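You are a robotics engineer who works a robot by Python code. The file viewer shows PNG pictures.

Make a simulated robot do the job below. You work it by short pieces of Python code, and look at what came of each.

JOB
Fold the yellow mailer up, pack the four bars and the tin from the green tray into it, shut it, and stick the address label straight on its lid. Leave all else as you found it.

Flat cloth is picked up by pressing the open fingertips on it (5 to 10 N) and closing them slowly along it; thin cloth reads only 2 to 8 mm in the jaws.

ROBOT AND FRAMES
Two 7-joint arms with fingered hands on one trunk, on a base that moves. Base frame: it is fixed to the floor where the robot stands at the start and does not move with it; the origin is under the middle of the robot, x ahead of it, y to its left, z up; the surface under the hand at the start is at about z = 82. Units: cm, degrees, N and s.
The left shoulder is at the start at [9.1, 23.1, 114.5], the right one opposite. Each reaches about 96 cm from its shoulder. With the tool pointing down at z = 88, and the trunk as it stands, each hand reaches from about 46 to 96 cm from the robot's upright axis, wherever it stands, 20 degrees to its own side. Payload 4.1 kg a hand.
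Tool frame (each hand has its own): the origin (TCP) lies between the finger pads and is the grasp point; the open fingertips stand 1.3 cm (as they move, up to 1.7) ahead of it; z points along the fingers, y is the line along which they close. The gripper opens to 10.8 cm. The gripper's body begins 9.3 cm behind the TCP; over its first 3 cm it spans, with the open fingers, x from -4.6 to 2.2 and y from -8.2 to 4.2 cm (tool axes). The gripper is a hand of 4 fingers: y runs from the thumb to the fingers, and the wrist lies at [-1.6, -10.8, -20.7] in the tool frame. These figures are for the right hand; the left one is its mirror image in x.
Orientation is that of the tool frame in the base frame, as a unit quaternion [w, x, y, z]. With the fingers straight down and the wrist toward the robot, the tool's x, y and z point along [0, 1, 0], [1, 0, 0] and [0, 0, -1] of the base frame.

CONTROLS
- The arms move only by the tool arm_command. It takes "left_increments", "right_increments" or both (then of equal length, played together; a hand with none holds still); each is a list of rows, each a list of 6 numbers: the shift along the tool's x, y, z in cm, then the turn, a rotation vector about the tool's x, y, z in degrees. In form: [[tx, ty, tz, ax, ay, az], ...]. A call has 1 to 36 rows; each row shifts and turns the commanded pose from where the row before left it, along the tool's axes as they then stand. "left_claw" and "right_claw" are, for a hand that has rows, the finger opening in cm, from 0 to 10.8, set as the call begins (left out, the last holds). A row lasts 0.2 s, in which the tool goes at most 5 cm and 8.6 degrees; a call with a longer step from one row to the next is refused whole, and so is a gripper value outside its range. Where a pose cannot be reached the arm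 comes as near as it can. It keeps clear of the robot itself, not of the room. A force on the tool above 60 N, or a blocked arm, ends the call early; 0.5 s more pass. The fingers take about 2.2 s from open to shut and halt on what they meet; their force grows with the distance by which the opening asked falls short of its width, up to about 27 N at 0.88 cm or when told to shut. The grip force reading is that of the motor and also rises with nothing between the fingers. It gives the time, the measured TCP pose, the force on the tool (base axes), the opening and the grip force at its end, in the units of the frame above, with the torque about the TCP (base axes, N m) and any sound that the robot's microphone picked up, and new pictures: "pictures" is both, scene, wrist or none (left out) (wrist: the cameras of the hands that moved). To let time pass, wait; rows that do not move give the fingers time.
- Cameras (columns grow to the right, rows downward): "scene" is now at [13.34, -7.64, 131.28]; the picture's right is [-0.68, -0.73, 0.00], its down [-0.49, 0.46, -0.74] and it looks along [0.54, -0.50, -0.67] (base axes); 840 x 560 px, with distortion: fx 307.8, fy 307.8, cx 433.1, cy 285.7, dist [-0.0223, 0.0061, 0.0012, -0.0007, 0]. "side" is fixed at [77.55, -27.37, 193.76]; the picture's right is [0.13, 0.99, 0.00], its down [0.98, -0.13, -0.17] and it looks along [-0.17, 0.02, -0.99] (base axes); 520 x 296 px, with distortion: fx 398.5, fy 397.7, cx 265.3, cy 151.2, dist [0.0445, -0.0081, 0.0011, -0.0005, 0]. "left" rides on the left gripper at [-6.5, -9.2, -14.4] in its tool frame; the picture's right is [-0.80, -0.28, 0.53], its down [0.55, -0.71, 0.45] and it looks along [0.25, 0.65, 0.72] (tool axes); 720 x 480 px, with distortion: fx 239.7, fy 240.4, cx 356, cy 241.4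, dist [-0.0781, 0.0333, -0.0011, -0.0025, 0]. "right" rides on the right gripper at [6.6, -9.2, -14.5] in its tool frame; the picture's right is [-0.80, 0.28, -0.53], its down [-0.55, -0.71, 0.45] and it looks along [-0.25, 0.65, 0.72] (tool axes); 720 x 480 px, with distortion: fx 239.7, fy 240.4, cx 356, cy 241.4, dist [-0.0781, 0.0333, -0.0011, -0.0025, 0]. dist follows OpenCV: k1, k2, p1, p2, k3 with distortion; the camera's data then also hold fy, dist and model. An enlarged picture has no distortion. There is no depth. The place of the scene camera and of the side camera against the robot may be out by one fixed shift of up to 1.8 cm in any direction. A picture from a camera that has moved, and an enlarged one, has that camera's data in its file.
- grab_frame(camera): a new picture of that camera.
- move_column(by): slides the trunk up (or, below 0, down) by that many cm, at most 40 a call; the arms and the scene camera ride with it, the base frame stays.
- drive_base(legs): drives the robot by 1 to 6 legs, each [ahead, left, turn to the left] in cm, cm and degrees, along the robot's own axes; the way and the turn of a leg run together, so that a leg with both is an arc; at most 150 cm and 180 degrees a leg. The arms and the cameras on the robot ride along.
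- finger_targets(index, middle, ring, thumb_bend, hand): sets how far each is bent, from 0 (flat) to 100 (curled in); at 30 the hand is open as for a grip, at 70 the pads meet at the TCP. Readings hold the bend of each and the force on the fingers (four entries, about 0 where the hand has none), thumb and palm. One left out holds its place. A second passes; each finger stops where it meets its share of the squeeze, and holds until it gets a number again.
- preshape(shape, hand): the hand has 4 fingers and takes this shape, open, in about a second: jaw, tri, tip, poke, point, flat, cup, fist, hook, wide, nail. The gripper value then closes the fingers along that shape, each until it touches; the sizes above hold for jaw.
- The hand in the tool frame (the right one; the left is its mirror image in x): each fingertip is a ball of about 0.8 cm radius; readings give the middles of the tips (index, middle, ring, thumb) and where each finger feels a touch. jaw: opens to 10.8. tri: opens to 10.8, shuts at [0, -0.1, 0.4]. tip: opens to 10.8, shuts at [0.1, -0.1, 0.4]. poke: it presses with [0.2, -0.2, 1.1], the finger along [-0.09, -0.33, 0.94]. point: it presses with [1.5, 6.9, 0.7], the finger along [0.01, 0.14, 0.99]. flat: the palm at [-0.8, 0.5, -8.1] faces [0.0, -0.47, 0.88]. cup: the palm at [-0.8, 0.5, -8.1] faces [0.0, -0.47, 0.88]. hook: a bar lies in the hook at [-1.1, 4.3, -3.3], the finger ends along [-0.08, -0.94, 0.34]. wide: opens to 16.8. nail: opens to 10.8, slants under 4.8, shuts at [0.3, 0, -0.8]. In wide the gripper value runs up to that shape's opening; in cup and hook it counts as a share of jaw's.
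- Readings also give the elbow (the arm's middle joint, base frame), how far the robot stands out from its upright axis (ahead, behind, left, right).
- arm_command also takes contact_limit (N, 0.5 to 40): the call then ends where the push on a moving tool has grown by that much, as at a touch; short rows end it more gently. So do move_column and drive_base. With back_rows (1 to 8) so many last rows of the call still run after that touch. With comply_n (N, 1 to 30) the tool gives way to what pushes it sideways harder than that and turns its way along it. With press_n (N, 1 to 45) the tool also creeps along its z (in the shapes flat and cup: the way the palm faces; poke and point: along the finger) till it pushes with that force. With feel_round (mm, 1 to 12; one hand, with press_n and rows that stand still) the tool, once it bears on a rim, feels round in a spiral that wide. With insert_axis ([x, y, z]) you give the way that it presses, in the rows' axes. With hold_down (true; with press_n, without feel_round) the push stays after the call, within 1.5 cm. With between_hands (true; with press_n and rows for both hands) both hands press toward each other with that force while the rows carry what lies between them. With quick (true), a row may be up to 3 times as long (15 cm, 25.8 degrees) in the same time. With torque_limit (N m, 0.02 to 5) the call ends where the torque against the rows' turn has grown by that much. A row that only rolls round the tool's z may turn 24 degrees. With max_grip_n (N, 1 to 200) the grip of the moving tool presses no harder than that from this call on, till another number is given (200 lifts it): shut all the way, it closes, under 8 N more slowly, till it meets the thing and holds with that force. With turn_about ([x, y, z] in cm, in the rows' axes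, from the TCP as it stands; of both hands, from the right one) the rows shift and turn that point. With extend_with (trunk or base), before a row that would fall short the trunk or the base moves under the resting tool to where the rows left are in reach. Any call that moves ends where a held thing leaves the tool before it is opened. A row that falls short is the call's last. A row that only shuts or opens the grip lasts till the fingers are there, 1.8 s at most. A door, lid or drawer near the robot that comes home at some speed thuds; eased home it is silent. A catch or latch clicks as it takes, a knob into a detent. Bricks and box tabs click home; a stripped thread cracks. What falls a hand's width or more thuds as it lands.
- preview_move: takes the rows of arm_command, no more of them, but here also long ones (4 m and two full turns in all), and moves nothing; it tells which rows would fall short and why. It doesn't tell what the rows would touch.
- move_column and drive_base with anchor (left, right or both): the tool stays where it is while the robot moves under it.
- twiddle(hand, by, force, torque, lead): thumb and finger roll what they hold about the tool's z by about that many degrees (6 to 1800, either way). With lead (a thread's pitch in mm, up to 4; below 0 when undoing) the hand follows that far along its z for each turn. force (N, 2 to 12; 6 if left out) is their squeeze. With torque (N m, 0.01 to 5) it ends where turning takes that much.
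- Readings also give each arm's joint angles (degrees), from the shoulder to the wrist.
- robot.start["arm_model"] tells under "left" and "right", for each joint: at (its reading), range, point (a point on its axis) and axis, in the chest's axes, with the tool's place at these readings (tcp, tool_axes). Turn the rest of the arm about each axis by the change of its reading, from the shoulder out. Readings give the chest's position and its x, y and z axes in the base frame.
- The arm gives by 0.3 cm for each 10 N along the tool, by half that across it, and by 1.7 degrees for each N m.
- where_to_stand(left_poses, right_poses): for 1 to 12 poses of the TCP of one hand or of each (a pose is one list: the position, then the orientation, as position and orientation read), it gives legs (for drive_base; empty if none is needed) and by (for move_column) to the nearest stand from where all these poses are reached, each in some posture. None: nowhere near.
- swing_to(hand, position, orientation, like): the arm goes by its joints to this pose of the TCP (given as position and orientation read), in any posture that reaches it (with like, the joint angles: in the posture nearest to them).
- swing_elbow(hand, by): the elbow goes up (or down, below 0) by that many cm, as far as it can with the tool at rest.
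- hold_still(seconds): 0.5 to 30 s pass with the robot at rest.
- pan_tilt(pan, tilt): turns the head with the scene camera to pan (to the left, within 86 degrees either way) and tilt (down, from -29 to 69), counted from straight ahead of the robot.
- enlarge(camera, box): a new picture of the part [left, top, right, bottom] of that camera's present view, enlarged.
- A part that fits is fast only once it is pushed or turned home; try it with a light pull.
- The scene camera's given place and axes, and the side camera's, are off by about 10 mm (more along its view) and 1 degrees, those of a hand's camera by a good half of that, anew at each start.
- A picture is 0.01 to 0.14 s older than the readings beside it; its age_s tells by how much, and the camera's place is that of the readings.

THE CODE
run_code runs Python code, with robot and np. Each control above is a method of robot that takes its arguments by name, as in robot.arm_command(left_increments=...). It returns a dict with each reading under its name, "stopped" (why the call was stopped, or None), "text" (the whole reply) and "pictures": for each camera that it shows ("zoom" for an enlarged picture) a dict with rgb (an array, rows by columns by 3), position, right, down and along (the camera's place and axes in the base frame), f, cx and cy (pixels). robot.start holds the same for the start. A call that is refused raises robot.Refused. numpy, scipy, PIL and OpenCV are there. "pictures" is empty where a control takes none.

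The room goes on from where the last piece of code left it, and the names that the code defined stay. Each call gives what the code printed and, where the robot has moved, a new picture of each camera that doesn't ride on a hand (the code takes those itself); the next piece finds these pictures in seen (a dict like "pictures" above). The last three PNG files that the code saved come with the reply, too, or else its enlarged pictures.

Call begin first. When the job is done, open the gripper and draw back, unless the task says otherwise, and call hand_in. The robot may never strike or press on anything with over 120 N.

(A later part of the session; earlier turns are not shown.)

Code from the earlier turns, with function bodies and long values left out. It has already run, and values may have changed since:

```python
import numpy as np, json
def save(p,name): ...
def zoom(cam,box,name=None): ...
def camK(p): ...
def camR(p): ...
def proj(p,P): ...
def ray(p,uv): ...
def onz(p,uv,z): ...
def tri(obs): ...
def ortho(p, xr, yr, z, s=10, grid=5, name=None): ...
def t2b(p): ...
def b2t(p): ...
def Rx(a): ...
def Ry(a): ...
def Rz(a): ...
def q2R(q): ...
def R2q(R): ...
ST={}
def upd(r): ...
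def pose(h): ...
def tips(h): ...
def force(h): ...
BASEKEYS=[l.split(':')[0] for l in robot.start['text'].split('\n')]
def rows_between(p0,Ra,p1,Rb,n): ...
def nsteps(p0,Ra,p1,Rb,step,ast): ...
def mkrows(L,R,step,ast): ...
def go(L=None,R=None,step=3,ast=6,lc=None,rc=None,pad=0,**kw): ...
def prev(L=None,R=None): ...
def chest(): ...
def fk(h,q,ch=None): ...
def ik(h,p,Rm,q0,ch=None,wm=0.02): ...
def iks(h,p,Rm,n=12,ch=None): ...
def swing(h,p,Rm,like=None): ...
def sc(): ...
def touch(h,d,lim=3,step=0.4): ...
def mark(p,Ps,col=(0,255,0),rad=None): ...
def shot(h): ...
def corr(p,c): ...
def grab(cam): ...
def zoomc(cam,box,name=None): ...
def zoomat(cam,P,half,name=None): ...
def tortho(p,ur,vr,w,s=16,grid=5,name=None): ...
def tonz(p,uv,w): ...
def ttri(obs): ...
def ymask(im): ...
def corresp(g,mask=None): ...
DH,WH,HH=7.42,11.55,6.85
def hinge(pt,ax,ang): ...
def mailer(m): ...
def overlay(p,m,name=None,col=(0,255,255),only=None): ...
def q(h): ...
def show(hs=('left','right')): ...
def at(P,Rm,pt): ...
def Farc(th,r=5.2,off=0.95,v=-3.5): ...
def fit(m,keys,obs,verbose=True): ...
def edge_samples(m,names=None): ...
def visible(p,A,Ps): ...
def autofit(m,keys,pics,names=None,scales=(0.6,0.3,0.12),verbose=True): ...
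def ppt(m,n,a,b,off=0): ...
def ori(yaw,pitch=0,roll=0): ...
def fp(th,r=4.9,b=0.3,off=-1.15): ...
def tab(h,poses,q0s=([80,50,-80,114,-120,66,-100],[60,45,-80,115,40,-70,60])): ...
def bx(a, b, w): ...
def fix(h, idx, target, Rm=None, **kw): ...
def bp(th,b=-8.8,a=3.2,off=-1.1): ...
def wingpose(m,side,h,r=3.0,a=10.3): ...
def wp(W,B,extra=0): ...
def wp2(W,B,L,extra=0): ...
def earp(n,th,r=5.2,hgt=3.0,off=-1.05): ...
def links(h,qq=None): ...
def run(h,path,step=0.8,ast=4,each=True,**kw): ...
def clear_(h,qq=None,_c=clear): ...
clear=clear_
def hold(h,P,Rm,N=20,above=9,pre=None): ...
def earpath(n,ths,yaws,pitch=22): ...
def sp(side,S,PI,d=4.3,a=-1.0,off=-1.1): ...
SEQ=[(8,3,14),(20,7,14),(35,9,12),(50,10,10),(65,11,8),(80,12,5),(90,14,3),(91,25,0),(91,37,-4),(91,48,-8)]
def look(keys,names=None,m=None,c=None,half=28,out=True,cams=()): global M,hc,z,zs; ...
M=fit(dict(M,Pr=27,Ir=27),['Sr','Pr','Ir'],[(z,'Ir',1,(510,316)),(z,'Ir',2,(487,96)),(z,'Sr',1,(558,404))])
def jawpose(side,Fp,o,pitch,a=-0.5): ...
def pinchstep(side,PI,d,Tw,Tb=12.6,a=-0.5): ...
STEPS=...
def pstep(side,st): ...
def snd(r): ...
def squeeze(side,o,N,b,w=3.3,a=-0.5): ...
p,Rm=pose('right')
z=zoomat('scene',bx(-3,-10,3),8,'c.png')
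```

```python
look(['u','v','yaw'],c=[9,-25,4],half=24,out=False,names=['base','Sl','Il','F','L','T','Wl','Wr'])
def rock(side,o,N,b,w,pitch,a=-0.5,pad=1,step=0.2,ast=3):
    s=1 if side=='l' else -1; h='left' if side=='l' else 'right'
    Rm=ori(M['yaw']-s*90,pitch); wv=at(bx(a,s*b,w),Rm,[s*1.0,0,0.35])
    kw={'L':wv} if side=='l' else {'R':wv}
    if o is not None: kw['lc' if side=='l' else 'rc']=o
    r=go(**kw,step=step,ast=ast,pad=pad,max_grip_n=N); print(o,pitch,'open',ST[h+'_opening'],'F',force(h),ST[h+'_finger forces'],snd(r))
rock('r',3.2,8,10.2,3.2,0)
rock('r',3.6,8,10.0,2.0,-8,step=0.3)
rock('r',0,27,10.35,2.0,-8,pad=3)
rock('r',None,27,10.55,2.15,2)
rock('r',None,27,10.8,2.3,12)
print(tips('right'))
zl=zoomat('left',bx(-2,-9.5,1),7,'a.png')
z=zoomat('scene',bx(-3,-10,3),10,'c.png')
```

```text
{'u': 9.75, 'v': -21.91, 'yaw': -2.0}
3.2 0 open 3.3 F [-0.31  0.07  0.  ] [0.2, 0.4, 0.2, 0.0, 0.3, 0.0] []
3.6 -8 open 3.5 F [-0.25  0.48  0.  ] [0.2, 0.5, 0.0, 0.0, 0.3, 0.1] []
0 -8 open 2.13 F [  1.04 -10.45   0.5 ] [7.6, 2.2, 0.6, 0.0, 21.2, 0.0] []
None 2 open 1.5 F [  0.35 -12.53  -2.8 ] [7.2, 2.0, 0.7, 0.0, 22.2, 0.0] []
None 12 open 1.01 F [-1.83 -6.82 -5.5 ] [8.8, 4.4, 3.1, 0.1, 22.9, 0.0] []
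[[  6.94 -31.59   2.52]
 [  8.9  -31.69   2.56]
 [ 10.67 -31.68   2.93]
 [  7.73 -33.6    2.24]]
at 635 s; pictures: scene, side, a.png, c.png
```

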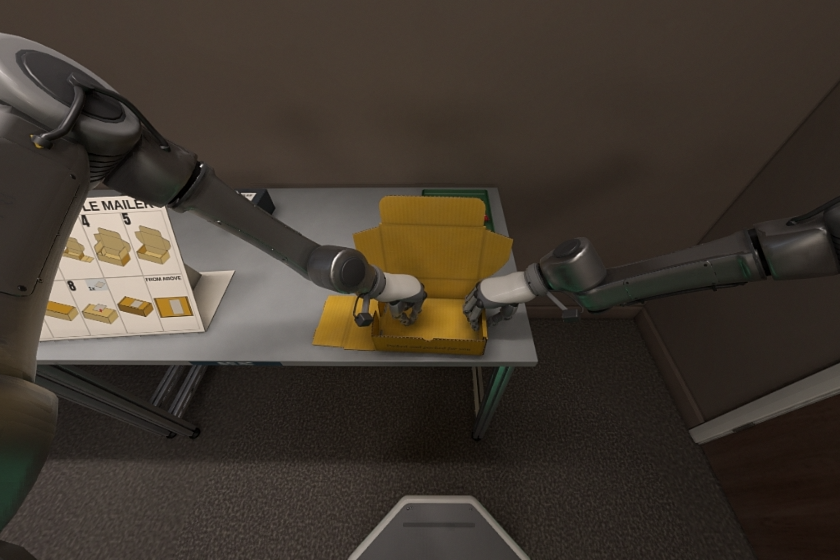

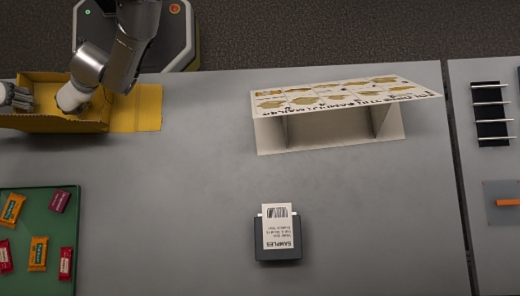

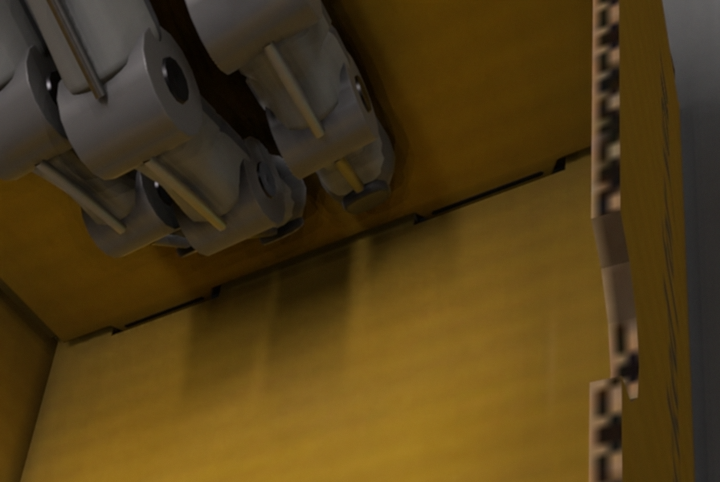

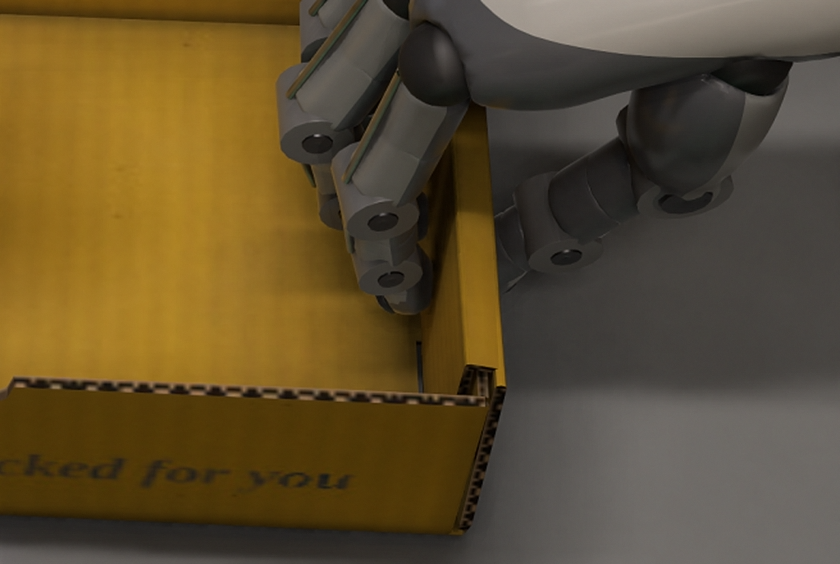

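```python
rock('r',None,27,11.0,2.1,4,pad=2)
rock('r',None,27,11.0,2.0,-4,pad=3); print(ST['text'])
rock('r',4,10,11.0,2.2,0,pad=4)
p,Rm=pose('right'); go(R=(p+[0,0,8],None),step=1.5); go(R=(p+[-1,-14,12],ori(70)))
zl=zoomat('left',bx(-1,-10.5,1),8,'b.png')
look(['u','v','yaw','B','F'],m=dict(Fr=90,Br=90,Sr=90,Pr=90,Ir=90),c=[9,-26,4],half=18,out=False); save(z,'c.png'); overlay(z,M,'a.png')
```

```text
None 4 open 1.01 F [ 0.22 -3.19 -3.6 ] [9.7, 5.5, 2.4, 0.0, 19.7, 0.0] []
None -4 open 1.01 F [-1.14  2.4  -2.9 ] [11.6, 8.2, 2.2, 0.0, 19.4, 0.0] ['heard: click, click']
time_s: 638.3
left_position: [37.81, -72.18, 83.53]
left_orientation: [0.001, 0.981, 0.194, 0.0]
left_wrist_force: [-0.7, 2.5, 19.0]
left_mean force: [-0.37, 2.56, 18.71]
left_still pressing with: 20
left_moment: [0.09, 0.1, -0.07]
left_opening: 0.0
left_gripper_force: 26.9
left_shape: tip
left_bend: [70.0, 100.0, 100.0, 70.0]
left_finger forces: [0.1, 0.0, 0.0, 0.0, 0.0, 0.1]
left_fingertips: [[-0.19, 0.29, 0.42], [0.89, -0.24, -6.3], [2.75, -0.47, -7.08], [-0.15, -0.67, 0.28]]
left_joint angles: [94.0, 43.8, -134.2, 101.8, -46.8, -7.4, 145.1]
left_elbow: [31.53, -40.81, 130.4]
right_position: [34.51, -87.94, 84.45]
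right_orientation: [-0.003, 0.065, 0.997, -0.037]
right_wrist_force: [-0.9, 2.5, -2.9]
right_mean force: [-0.36, 2.84, -2.82]
right_moment: [0.12, 0.01, 0.04]
right_opening: 1.01
right_gripper_force: 27.1
right_shape: jaw
right_bend: [70.0, 70.0, 70.0, 66.0]
right_finger forces: [11.6, 8.2, 2.2, 0.0, 19.4, 0.0]
right_fingertips: [[0.98, 0.97, 0.29], [-0.94, 1.0, 0.2], [-2.69, 1.04, -0.17], [0.05, -1.01, 0.21]]
right_touch: [[0.9, 0.53, 0.4], [-0.85, 0.51, 0.17], [-2.65, 0.44, -0.16], [0.13, -0.4, 0.03]]
right_joint angles: [93.2, 47.1, -133.0, 104.5, -8.6, 9.0, 82.6]
right_elbow: [23.05, -117.55, 130.26]
right joints allow a turn about the tool's z of: [150.0, -360.0]
trunk travel left (down, up): [-73.8, 20.2]
robot x, y, heading: [-16.64, -73.62, -5.4]
stands out: [59.9, 28.9, 45.6, 47.6]
chest position: [-16.16, -73.85, 123.34]
chest axes: [[0.9952, -0.098, -0.003], [0.098, 0.9952, -0.0004], [0.003, 0.0001, 1.0]]
head pan, tilt: [0.0, 50.1]
heard: click, click
4 0 open 3.76 F [-0.42  0.16  0.2 ] [0.0, 0.0, 0.0, 0.1, 0.1, 0.0] ['heard: click, click, click, click']
{'u': 9.72, 'v': -21.84, 'yaw': -2.43, 'B': 86.63, 'F': 86.48}
at 643 s; pictures: scene, side, b.png, c.png, a.png
```

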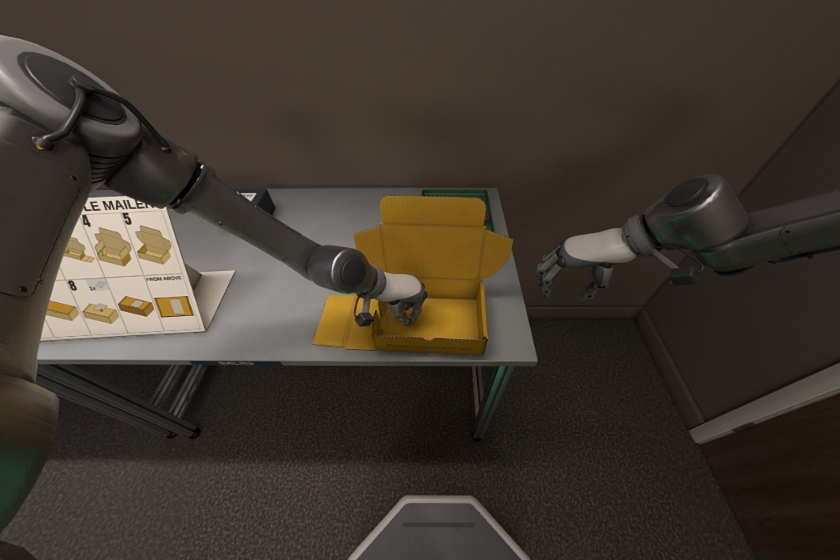

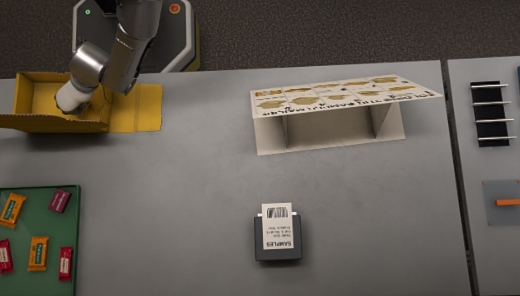

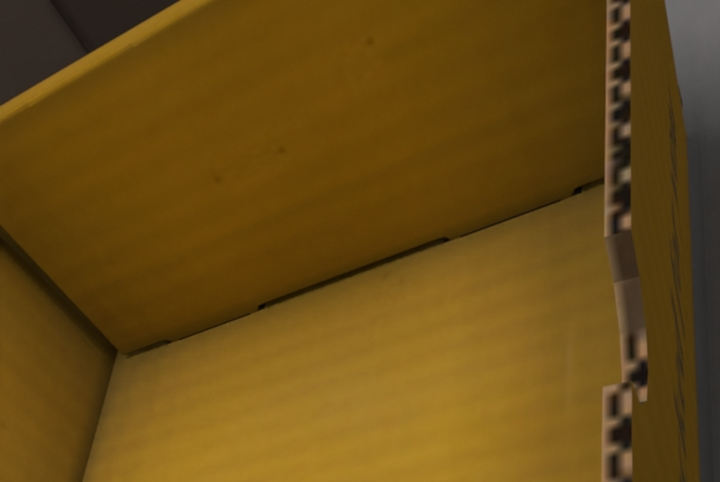

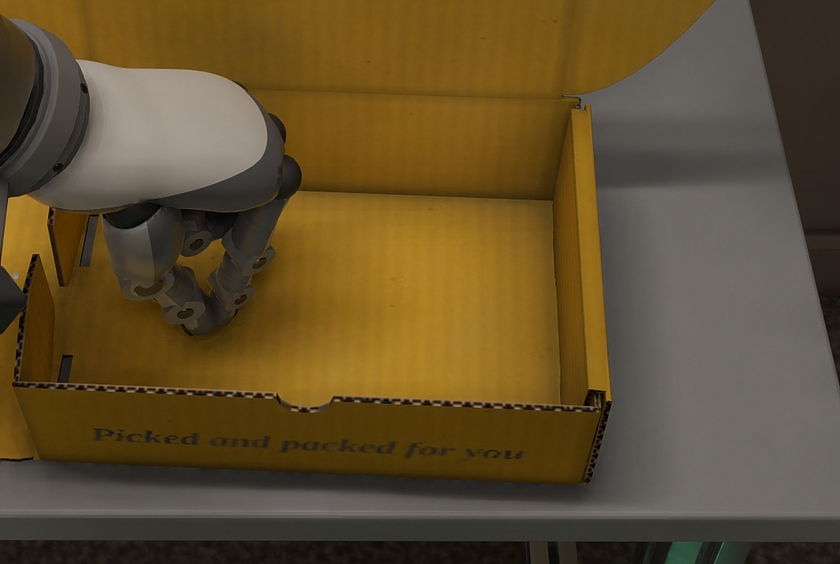

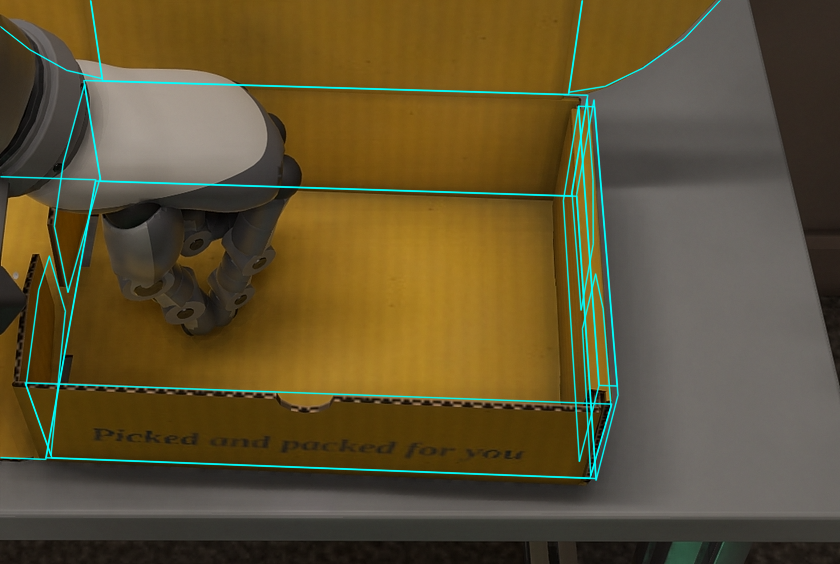

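```python
p,_=pose('left'); go(L=(p+[0,0,0.8],None),step=0.2); go(L=[(p+[-1,0,12],None),(p+[-8,20,16],ori(-50,5))],step=2.5); print(clear('left'))
upd(robot.preshape(shape='flat',hand='left'))
look(['u','v','yaw','B','F','L'],m=dict(v=-21.4),c=[9,-22,6],half=28)
P=ppt(M,'F',-DH-4.2,-3,-0.12); RR=ori(M['yaw'])
def carry(P,Rm,m0,m1):
    d=Rz(m1['yaw']-m0['yaw']); c0=np.array([m0['u'],m0['v'],0]); c1=np.array([m1['u'],m1['v'],0])
    return c1+d@(P-c0), d@Rm
M1=dict(M,u=12.6,v=-21,yaw=36)
print(prev(R=[(P+[2,-10,12],ori(35)),(P+[0,0,6],RR),(P,RR),carry(P,RR,M,M1)]))
```

```text
(28.3, 23.5)
{'u': 9.58, 'v': -21.53, 'yaw': -2.81, 'B': 86.02, 'F': 87.0, 'L': -0.53}
every row is in reach
right fingertips at the last pose, as now bent (base frame): [[37.1, -81.1, 85.9], [38.1, -82.7, 86.0], [39.0, -84.2, 86.4], [32.9, -84.9, 86.1]]
at 649 s; pictures: scene, side, a.png, b.png
```

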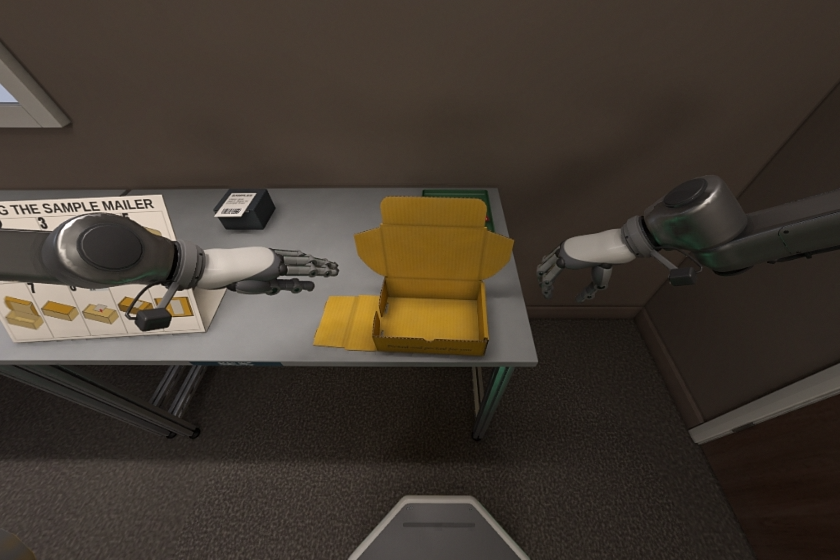

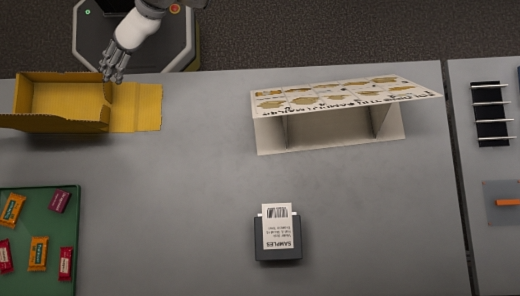

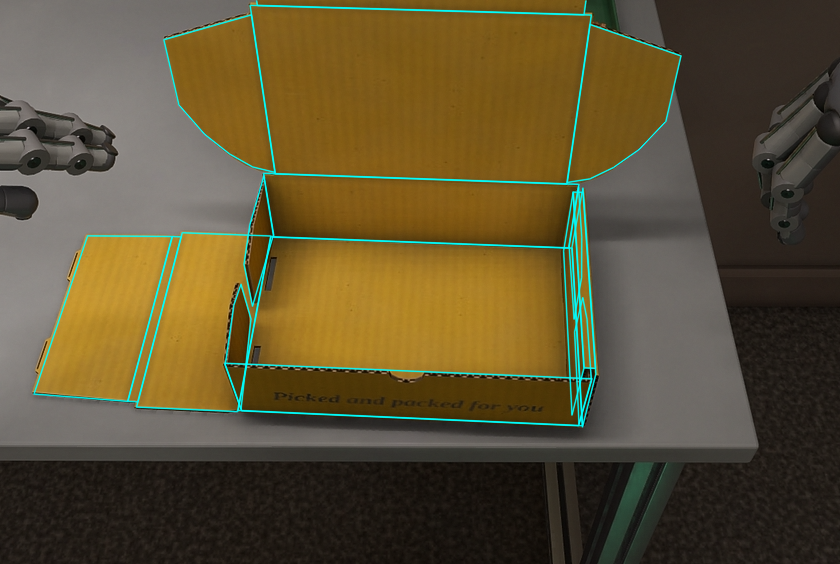

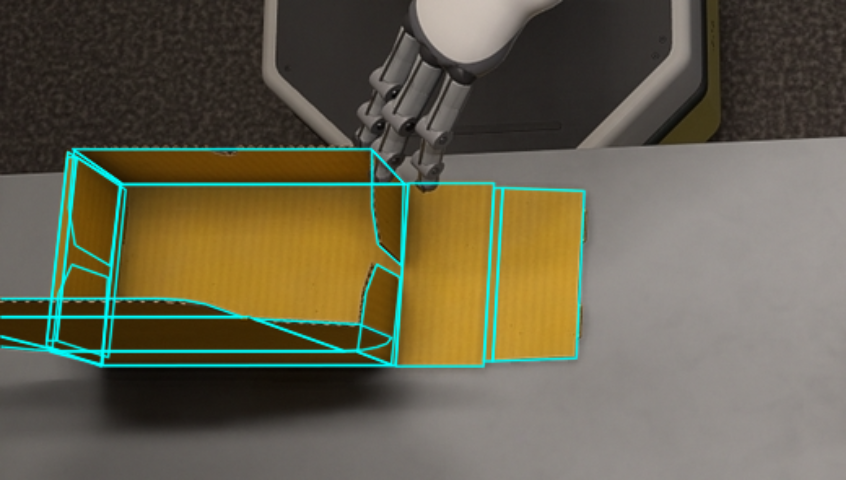

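```python
go(L=([-12,12,12],ori(-54,8))); show('left'); print(clear('left'))
go(R=[(P+[2,-10,12],ori(35)),(P+[0,0,6],RR)],rc=4.5); show('right')
go(R=(P,RR),step=1,contact_limit=4)
go(R=(None,None),rc=0,max_grip_n=24,pad=4); show('right')
p0,Rp=pose('right'); p0=p0+[0,0,0.1]
path=[carry(p0,Rp,M,dict(u=M['u']+(M1['u']-M['u'])*min(1,1.5*t),v=M['v']+(M1['v']-M['v'])*t,yaw=M['yaw']+(M1['yaw']-M['yaw'])*t)) for t in(0.25,0.5,0.75,1)]
go(R=path,step=0.6,ast=2,pad=2); show('right')
go(R=(None,None),rc=4,pad=4,max_grip_n=200)
p,_=pose('right'); go(R=(p+[0,0,8],None),step=1.5); go(R=(p+[-2,-8,12],ori(65)))
upd(robot.preshape(shape='tip',hand='right')); go(R=(None,None),rc=0,pad=4)
look(['u','v','yaw','B','F'],m=dict(u=M1['u'],v=M1['v'],yaw=M1['yaw']),c=[9,-16,6],half=30)
```

```text
L p [-11.95  12.11  12.37] z [ 0.09 -0.12 -0.99] y [ 0.58 -0.8   0.15] F [ 0.11 -0.09  0.6 ] open 10.36 ff [0.0, 0.0, 0.0, 0.0, 0.0, 0.0] q [82, 119, -139, 137, -13, 11, 61]
(26.9, 30.4)
R p [  1.68 -24.21  10.43] z [-0.  0. -1.] y [ 1.   -0.05 -0.  ] F [0.28 0.23 0.2 ] open 4.2 ff [0.0, 0.1, 0.0, 0.1, 0.0, 0.1] q [102, 30, -120, 139, 38, -80, 147]
R p [  1.7  -24.09   4.33] z [ 0. -0. -1.] y [ 1.   -0.04  0.  ] F [ 0.28  0.23 -0.2 ] open 0.02 ff [14.3, 3.3, 3.0, 0.0, 20.6, 0.0] q [91, 27, -122, 133, 31, -83, 146]
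  >> left_mean force: [-0.01, 0.0, 0.21]
  >> right_mean force: [0.03, 0.01, 0.17]
  >> right_touch: [[0.69, -0.06, 0.42], [-0.97, -0.04, 0.32], [-2.67, -0.19, 0.16], [0.16, -0.47, 0.22]]
R p [  8.25 -27.93   4.5 ] z [ 0.   -0.01 -1.  ] y [ 0.81  0.59 -0.  ] F [ 0.09 -0.9  -0.2 ] open 0.02 ff [15.7, 2.7, 3.0, 0.1, 21.2, 0.1] q [92, 44, -128, 122, 7, -42, 113]
  >> left_mean force: [-0.1, -0.13, -0.11]
  >> right_mean force: [0.16, -0.1, 0.24]
  >> right_touch: [[1.07, -0.07, 0.4], [-0.96, -0.15, 0.3], [-2.72, -0.34, -0.01], [0.11, -0.39, 0.24]]
{'u': 12.66, 'v': -21.48, 'yaw': 33.27, 'B': 86.28, 'F': 87.38}
at 679 s; pictures: scene, side, a.png, b.png
```

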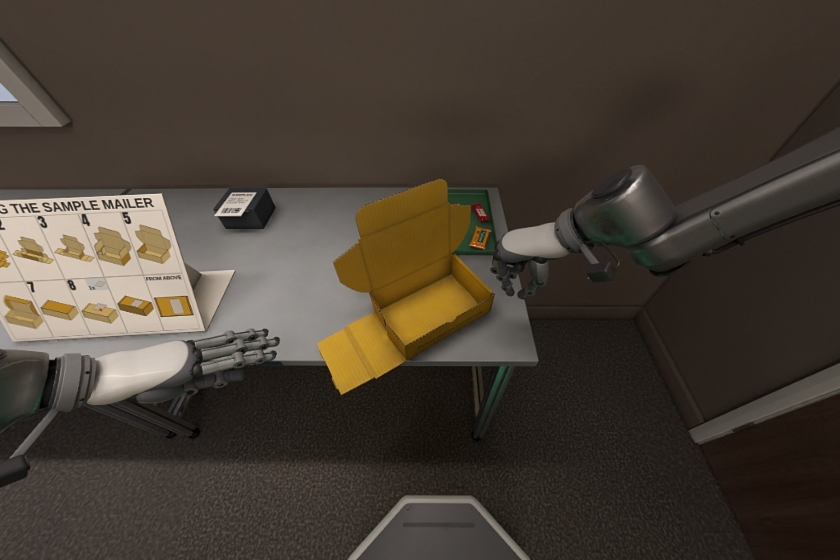

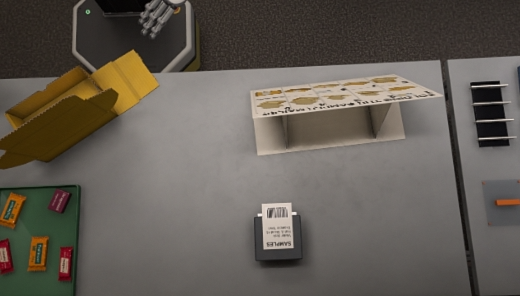

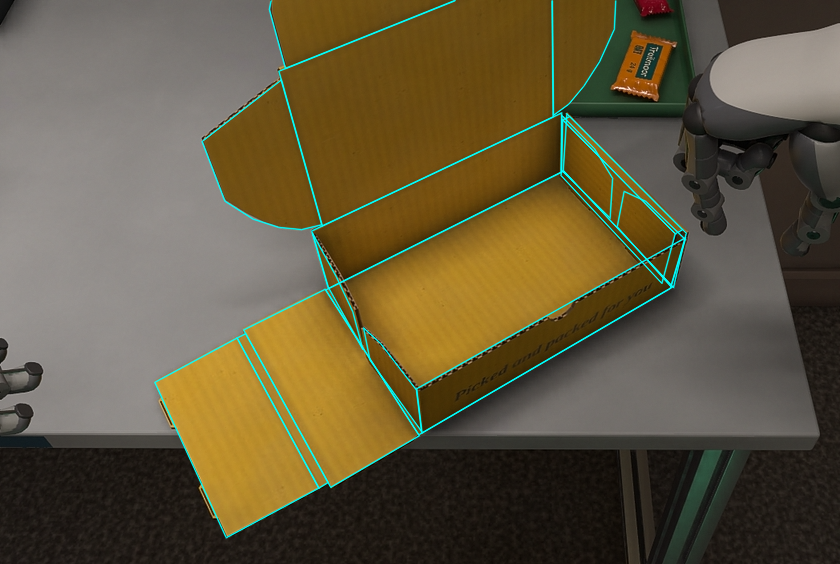

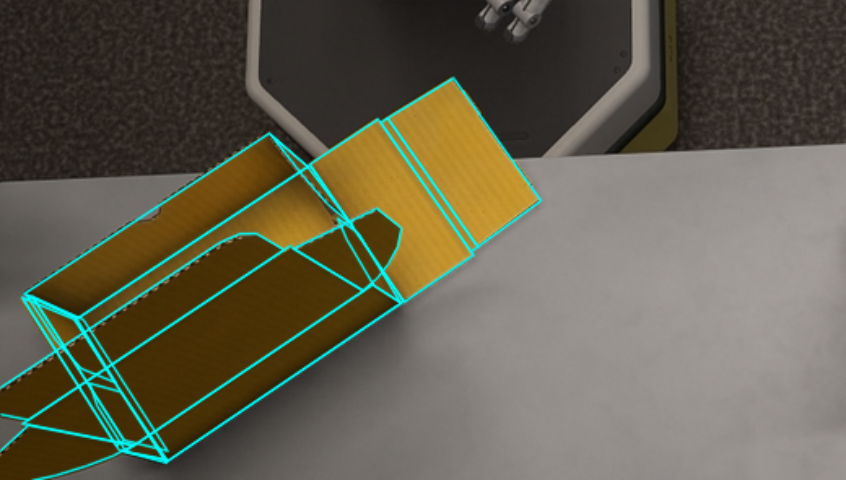

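```python
print(ST['text'])
upd(robot.hold_still(seconds=1)); print(ST['right_fingertips'],ST['right_opening'],ST['right_shape'])
```

```text
time_s: 677.9
left_position: [19.44, -41.24, 94.11]
left_orientation: [0.069, 0.963, 0.261, 0.018]
left_wrist_force: [0.3, 0.4, 0.5]
left_mean force: [0.02, 0.12, 0.0]
left_moment: [-0.04, 0.03, -0.03]
left_opening: 10.36
left_gripper_force: 0.1
left_shape: flat
left_bend: [0.0, 0.0, 0.0, 71.0]
left_finger forces: [0.0, 0.1, 0.0, 0.0, 0.0, 0.1]
left_fingertips: [[-1.24, 10.37, -2.75], [1.18, 11.5, -2.13], [3.53, 10.6, -2.58], [-1.45, 5.34, -2.98]]
left_joint angles: [81.7, 119.3, -138.3, 136.3, -15.6, 11.5, 64.3]
left_elbow: [-8.03, -14.35, 134.93]
right_position: [32.55, -90.96, 98.4]
right_orientation: [0.001, 0.264, 0.964, 0.0]
right_wrist_force: [-0.1, 0.5, -0.5]
right_mean force: [0.08, 0.06, 0.07]
right_moment: [0.0, 0.02, 0.03]
right_opening: 3.3
right_gripper_force: 0.1
right_shape: tip
right_bend: [63.0, 93.0, 95.0, 48.0]
right_finger forces: [0.0, 0.1, 0.0, 0.0, 0.0, 0.0]
right_fingertips: [[0.01, 1.41, 0.53], [-1.03, -0.44, -5.02], [-2.74, -0.85, -5.89], [-0.39, -3.98, 0.29]]
right_joint angles: [111.3, 63.5, -139.5, 127.8, 7.4, -5.7, 86.1]
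right_elbow: [14.63, -122.99, 141.52]
right joints allow a turn about the tool's z of: [120.0, -360.0]
trunk travel left (down, up): [-74.1, 19.9]
robot x, y, heading: [-16.64, -73.62, -5.4]
stands out: [56.4, 28.9, 66.8, 53.8]
chest position: [-16.17, -73.79, 123.29]
chest axes: [[0.9952, -0.0981, -0.0026], [0.0981, 0.9952, -0.0009], [0.0027, 0.0006, 1.0]]
head pan, tilt: [0.0, 50.1]
[[0.23, 0.3, 0.35], [-1.01, -0.39, -5.39], [-2.78, -0.75, -6.3], [0.11, -0.71, 0.41]] 0.0 tip
at 680 s; pictures: scene, side
```

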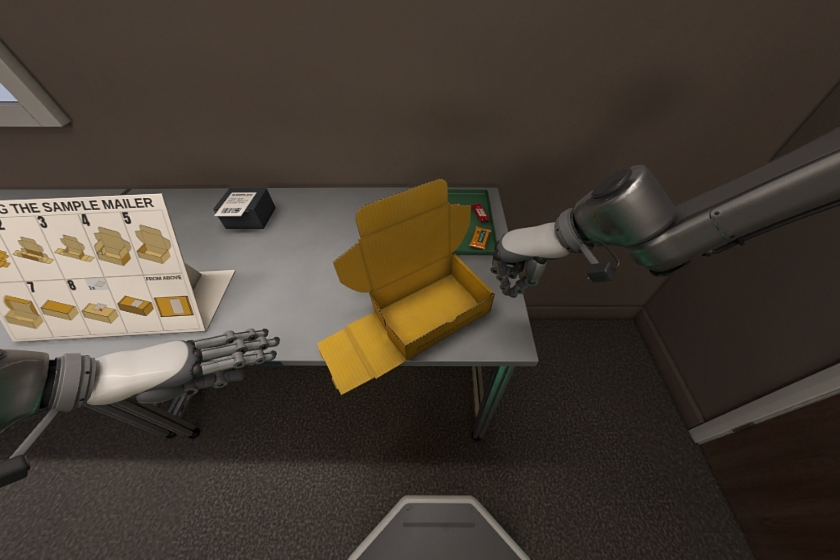

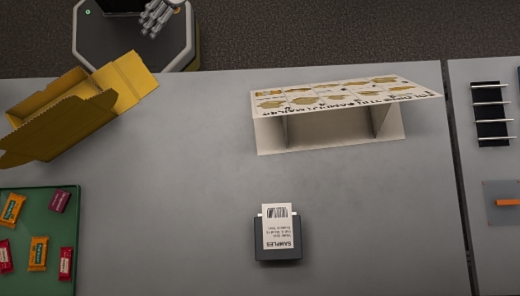

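```python
hold('right',bx(-0.7,-4.5,0),ori(83),N=20,above=14)
look(['u','v','yaw'],c=[9,-16,6],half=30,out=False)
PML=[1.15,11.5,-2.0]
Y=M['yaw']-89
pre=[at(bx(-4,30,5),ori(Y,12),PML),at(bx(-4,29,-2.4),ori(Y,14),PML),at(bx(-4,23.6,-2.4),ori(Y,14),PML)]
AA=[-4,-3.5,-2.5,-1.5,-1,-1,-1,-1,-1,-1]
path=[at(sp('l',S,PI,a=a),ori(Y,pt),PML) for (S,PI,pt),a in zip(SEQ,AA)]
print(prev(L=pre+path))
ok=run('left',pre,step=1.5,contact_limit=5); print(tips('left'))
look([],c=[6,-12,4],half=28,cams=('left',))
```

```text
R p [ 14.69 -25.39   1.52] z [-0.  0. -1.] y [ 0.12  0.99 -0.  ] F [-2.59 -3.27 21.  ] open 0.0 ff [0.1, 0.0, 0.0, 0.1, 0.0, 0.0] q [90, 38, -128, 92, 7, 11, 77]
  >> left_mean force: [0.02, 0.01, -0.15]
  >> right_mean force: [-1.99, -2.25, 17.87]
  >> right_still pressing with: 20
tips [[ 14.5  -25.06   1.17]
 [ 14.54 -25.93   1.27]] (13.1, 58.6)
{'u': 12.63, 'v': -21.47, 'yaw': 33.2}
left hand would fall short: row 1, 2, 3, 4, 5, 6, 7, 8, 9, 10, 11, 12, 13, 14 (row 1: joint 3, 4 at its end (1 is at the shoulder); short by 2.7 cm and 1.0 degrees; another posture of the arm reaches the last pose; with extend_with the robot looks for a place from which the rows are in reach)
left fingertips at the last pose, as now bent (base frame): [[34.0, -72.6, 90.9], [36.7, -72.3, 90.1], [38.3, -70.5, 90.8], [31.6, -68.2, 91.9]]
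  [-12.52  11.52   8.99] F [ 0.76  0.48 -0.2 ] [0.0, 0.0, 0.1, 0.0, 0.0, 0.1] clear (24.6, 29.5)
  !! ['left hand out of reach, approached as far as the arm can: row 3 (row 3: joint 3, 4 at its end (1 is at the shoulder); short by 0.7 cm and 0.0 degrees)']
  [-12.47  11.51   8.85] F [-0.25 -0.53  0.2 ] [0.0, 0.0, 0.0, 0.1, 0.0, 0.1] clear (24.5, 29.4)
  !! ['left hand out of reach, approached as far as the arm can: row 1 (row 1: joint 3, 4 at its end (1 is at the shoulder); short by 1.4 cm and 0.0 degrees)']
  [-12.51  11.43   8.66] F [0.3  0.03 0.4 ] [0.1, 0.0, 0.0, 0.1, 0.0, 0.0] clear (24.3, 29.3)
  !! ['left hand out of reach, approached as far as the arm can: row 1 (row 1: joint 3, 4 at its end (1 is at the shoulder); short by 1.3 cm and 0.0 degrees)']
[[ -7.89   2.71  13.05]
 [ -5.22   3.1   12.61]
 [ -3.84   5.24  12.9 ]
 [-10.93   6.69  12.47]]
at 691 s; pictures: scene, side, a.png, b.png
```

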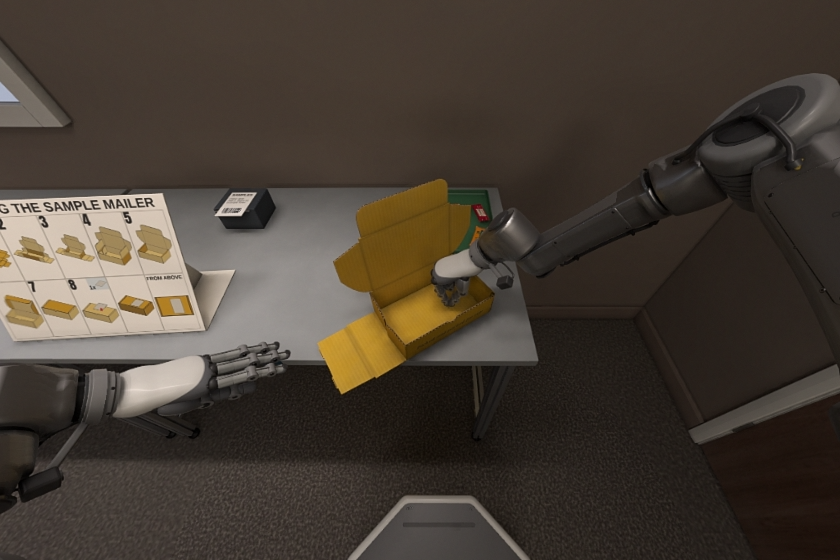

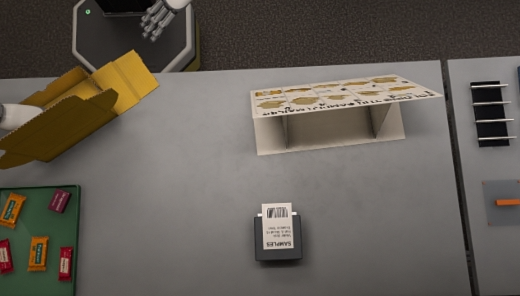

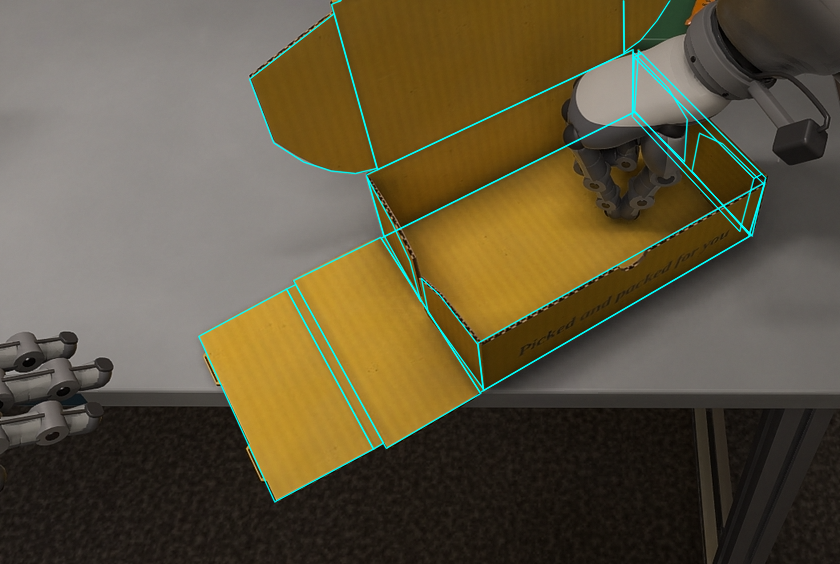

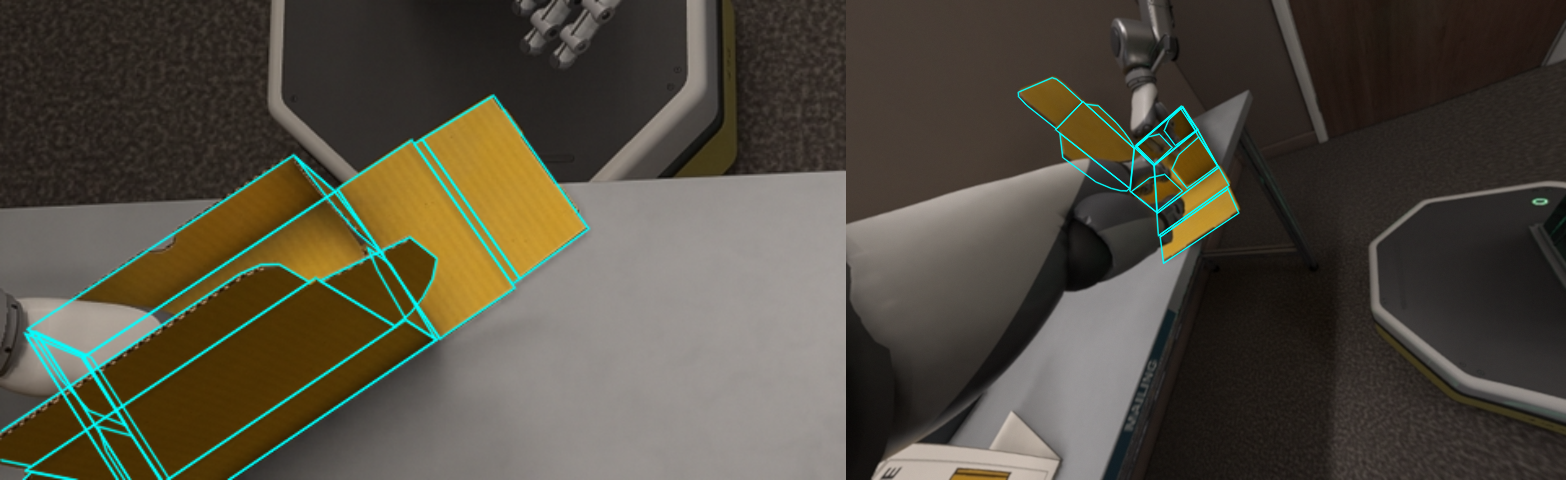

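```python
def run(h,path,step=0.8,ast=4,each=True,**kw):
    k='L' if h=='left' else 'R'
    for w in path:
        r=go(**{k:w},step=step,ast=ast,**kw)
        if each: print(' ',pose(h)[0],'F',force(h),ST[h+'_finger forces'],'clear',clear(h))
        bad=snd(r)
        if bad: print('  !!',bad)
        if r['stopped'] or min(clear(h))<0.5 or 'out of reach' in r['text']: print('HALT'); return False
    return True
q('left')
r=upd(robot.swing_elbow(hand='left',by=-20)); print(snd(r)); q('left'); show()
print(prev(L=pre+path))
```

```text
left q [87.1, 115.1, -147.7, 143.8, 38.7, 2.4, 8.0] elbow [-39.28  36.64  52.13]
['left hand out of reach, approached as far as the arm can: row 1']
left q [87.1, 115.1, -147.7, 143.8, 38.7, 2.4, 8.0] elbow [-39.28  36.64  52.13]
L p [-12.51  11.44   8.65] z [ 0.09 -0.14 -0.99] y [ 0.57 -0.81  0.16] F [-1.09 -0.11 -0.1 ] open 10.36 ff [0.1, 0.1, 0.1, 0.1, 0.0, 0.0] q [87, 115, -148, 144, 39, 2, 8]
R p [ 14.7  -25.38   1.52] z [-0.  0. -1.] y [ 0.12  0.99 -0.  ] F [-1.83 -3.8  20.6 ] open 0.0 ff [0.0, 0.0, 0.0, 0.1, 0.0, 0.0] q [90, 38, -128, 92, 7, 10, 77]
  >> left hand out of reach, approached as far as the arm can: row 1
  >> right_still pressing with: 20
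left hand would fall short: row 1, 2, 12, 13 (row 1: joint 3, 4 at its end (1 is at the shoulder); short by 8.0 cm and 2.0 degrees; another posture of the arm reaches the last pose; with extend_with the robot looks for a place from which the rows are in reach)
left fingertips at the last pose, as now bent (base frame): [[34.0, -72.3, 91.0], [36.6, -72.0, 90.3], [38.3, -70.2, 90.9], [31.5, -68.0, 92.0]]
at 692 s; pictures: scene, side
```

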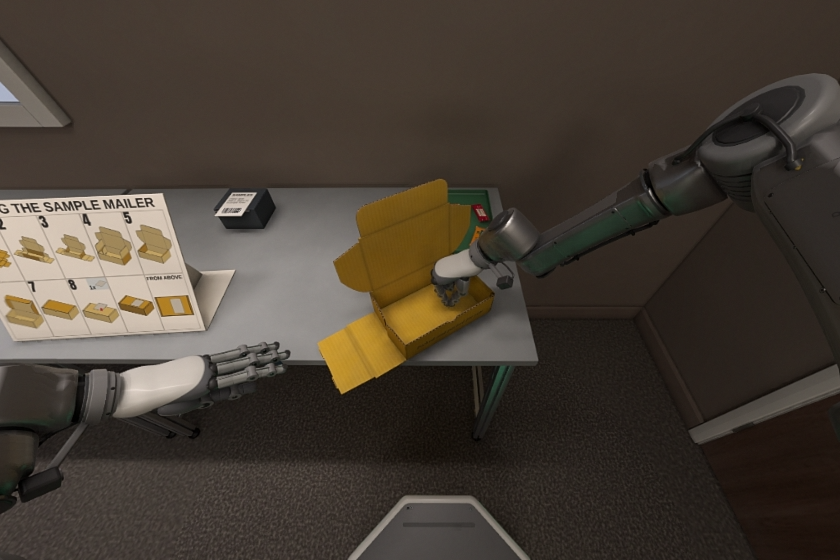

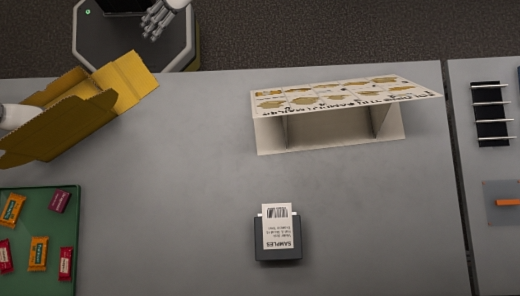

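```python
p,_=pose('right'); go(R=(p+[0,0,0.8],None),step=0.2); go(R=(p+[0,0,1.6],None))
r=upd(robot.drive_base(legs=[[-9,0,0]],anchor='both')); print(snd(r),chest()[0]); show()
r=upd(robot.swing_elbow(hand='left',by=-18)); print(snd(r)); q('left')
print(prev(L=pre+path))
```

```text
[] [-52.88 -23.67  41.19]
L p [-12.32  11.45   8.66] z [ 0.09 -0.14 -0.99] y [ 0.57 -0.81  0.16] F [ 0.01 -0.1   1.  ] open 10.36 ff [0.0, 0.0, 0.0, 0.0, 0.1, 0.1] q [89, 103, -138, 137, 61, 2, 0]
R p [ 14.73 -25.48   3.13] z [-0.  0. -1.] y [0.12 0.99 0.  ] F [0.67 0.37 0.8 ] open 0.0 ff [0.0, 0.0, 0.0, 0.0, 0.0, 0.0] q [92, 31, -132, 72, 12, 26, 77]
['left hand out of reach, approached as far as the arm can: row 1']
left q [15.3, 101.8, -61.2, 123.6, -19.6, 13.0, 79.3] elbow [-42.81  37.98  46.89]
every row is in reach
left fingertips at the last pose, as now bent (base frame): [[33.8, -72.3, 91.0], [36.5, -72.0, 90.3], [38.2, -70.2, 90.9], [31.4, -68.0, 92.0]]
at 700 s; pictures: scene, side
```

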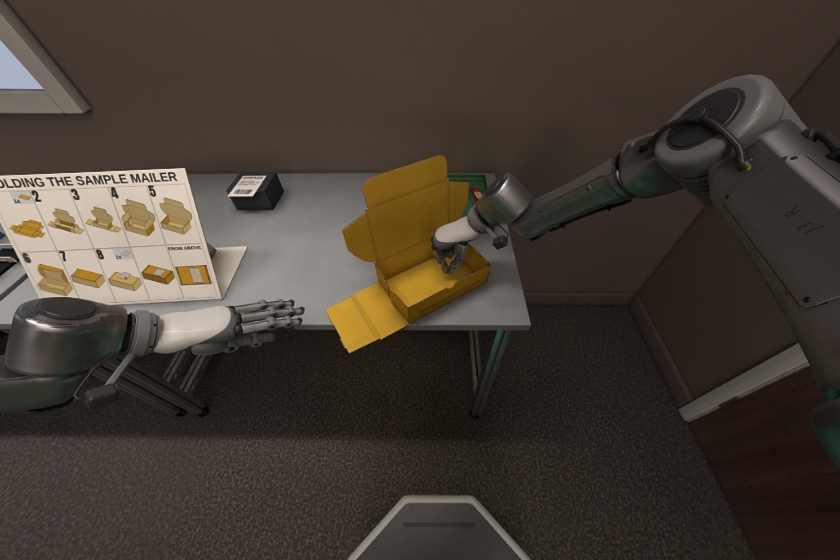

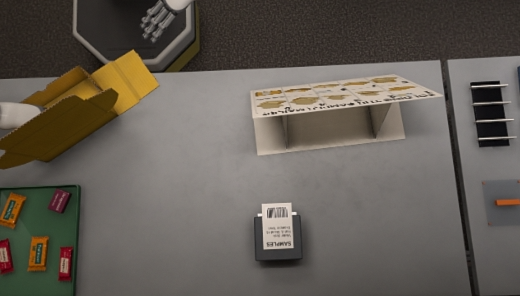

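```python
touch('right',[0,0,-2.2],6,step=0.4)
go(R=(None,None),pad=5,press_n=20,hold_down=True); show('right')
look(['u','v','yaw'],c=[9,-16,6],half=30,out=False)
Y=M['yaw']-89
pre=[at(bx(-4,30,5),ori(Y,12),PML),at(bx(-4,29,-2.4),ori(Y,14),PML),at(bx(-4,23.6,-2.4),ori(Y,14),PML)]
path=[at(sp('l',S,PI,a=a),ori(Y,pt),PML) for (S,PI,pt),a in zip(SEQ,AA)]
ok=run('left',pre,step=1.5,contact_limit=5); print(tips('left'))
if ok: ok=run('left',path[:7])
look(['u','v','yaw'],m=dict(Sl=90,Pl=20,Il=3,Fl=90,Bl=90),c=[9,-16,6],half=24,cams=('left','right')); show()
```

```text
R p [ 14.61 -25.45   1.64] z [ 0.  0. -1.] y [0.12 0.99 0.  ] F [-0.71 -3.99 18.9 ] open 0.0 ff [0.1, 0.0, 0.1, 0.0, 0.1, 0.0] q [90, 30, -132, 70, 12, 27, 77]
  >> left_mean force: [0.09, -0.1, -0.11]
  >> right_mean force: [-0.52, -2.29, 17.13]
  >> right_still pressing with: 20
{'u': 12.63, 'v': -21.49, 'yaw': 33.21}
  [-14.21   9.85   0.75] F [-1.02  0.2  -0.4 ] [0.1, 0.1, 0.1, 0.1, 0.0, 0.0] clear (19.5, 27.2)
  [-13.63   8.67  -7.23] F [ 0.11 -0.09 -0.1 ] [0.0, 0.0, 0.1, 0.0, 0.0, 0.0] clear (15.0, 24.1)
  [-10.47   4.24  -6.99] F [ 0.22 -0.18  0.3 ] [0.1, 0.1, 0.1, 0.1, 0.0, 0.0] clear (12.3, 23.8)
[[-6.2  -4.24 -1.85]
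 [-3.5  -3.9  -2.16]
 [-2.12 -1.76 -1.93]
 [-9.16 -0.28 -2.83]]
  [-10.6    4.29  -3.46] F [ 0.63 -0.24 -0.3 ] [0.0, 0.6, 0.0, 0.0, 0.1, 0.0] clear (14.0, 24.7)
  [-9.8   3.77 -0.47] F [ 0.16 -0.59  0.  ] [0.0, 1.0, 0.1, 0.0, 0.0, 0.0] clear (15.4, 25.7)
  [-7.99  3.16  3.13] F [-0.65  0.44 -1.  ] [0.0, 1.0, 0.0, 0.0, 0.0, 0.1] clear (16.9, 26.5)
  [-6.12  1.92  5.71] F [-0.54  1.35 -0.9 ] [0.0, 1.0, 0.0, 0.1, 0.0, 0.0] clear (18.3, 27.1)
  [-4.09 -0.19  7.69] F [-1.35  0.47 -1.3 ] [0.0, 0.9, 0.0, 0.0, 0.0, 0.0] clear (19.6, 27.6)
  [-2.57 -2.59  9.3 ] F [-1.21  1.08  0.4 ] [0.1, 0.9, 0.1, 0.0, 0.1, 0.0] clear (20.9, 28.7)
  [-1.31 -4.67  9.54] F [-1.51  1.06  0.8 ] [0.0, 1.7, 0.0, 0.0, 0.1, 0.1] clear (21.1, 28.7)
{'u': 12.58, 'v': -21.53, 'yaw': 32.87}
L p [-1.31 -4.67  9.54] z [ 0.03 -0.05 -1.  ] y [ 0.56 -0.83  0.05] F [-1.51  1.06  0.8 ] open 10.36 ff [0.0, 1.7, 0.0, 0.0, 0.1, 0.1] q [92, 72, -130, 123, -2, -9, 87]
R p [ 14.68 -25.38   1.5 ] z [ 0.  0. -1.] y [0.12 0.99 0.  ] F [ 0.26 -2.59 20.6 ] open 0.0 ff [0.0, 0.0, 0.0, 0.0, 0.1, 0.1] q [90, 30, -132, 70, 12, 27, 77]
  >> left_touch: [-, [0.77, 12.29, -1.88], -, -]
  >> right_still pressing with: 20
at 725 s; pictures: scene, side, a.png, b.png
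```

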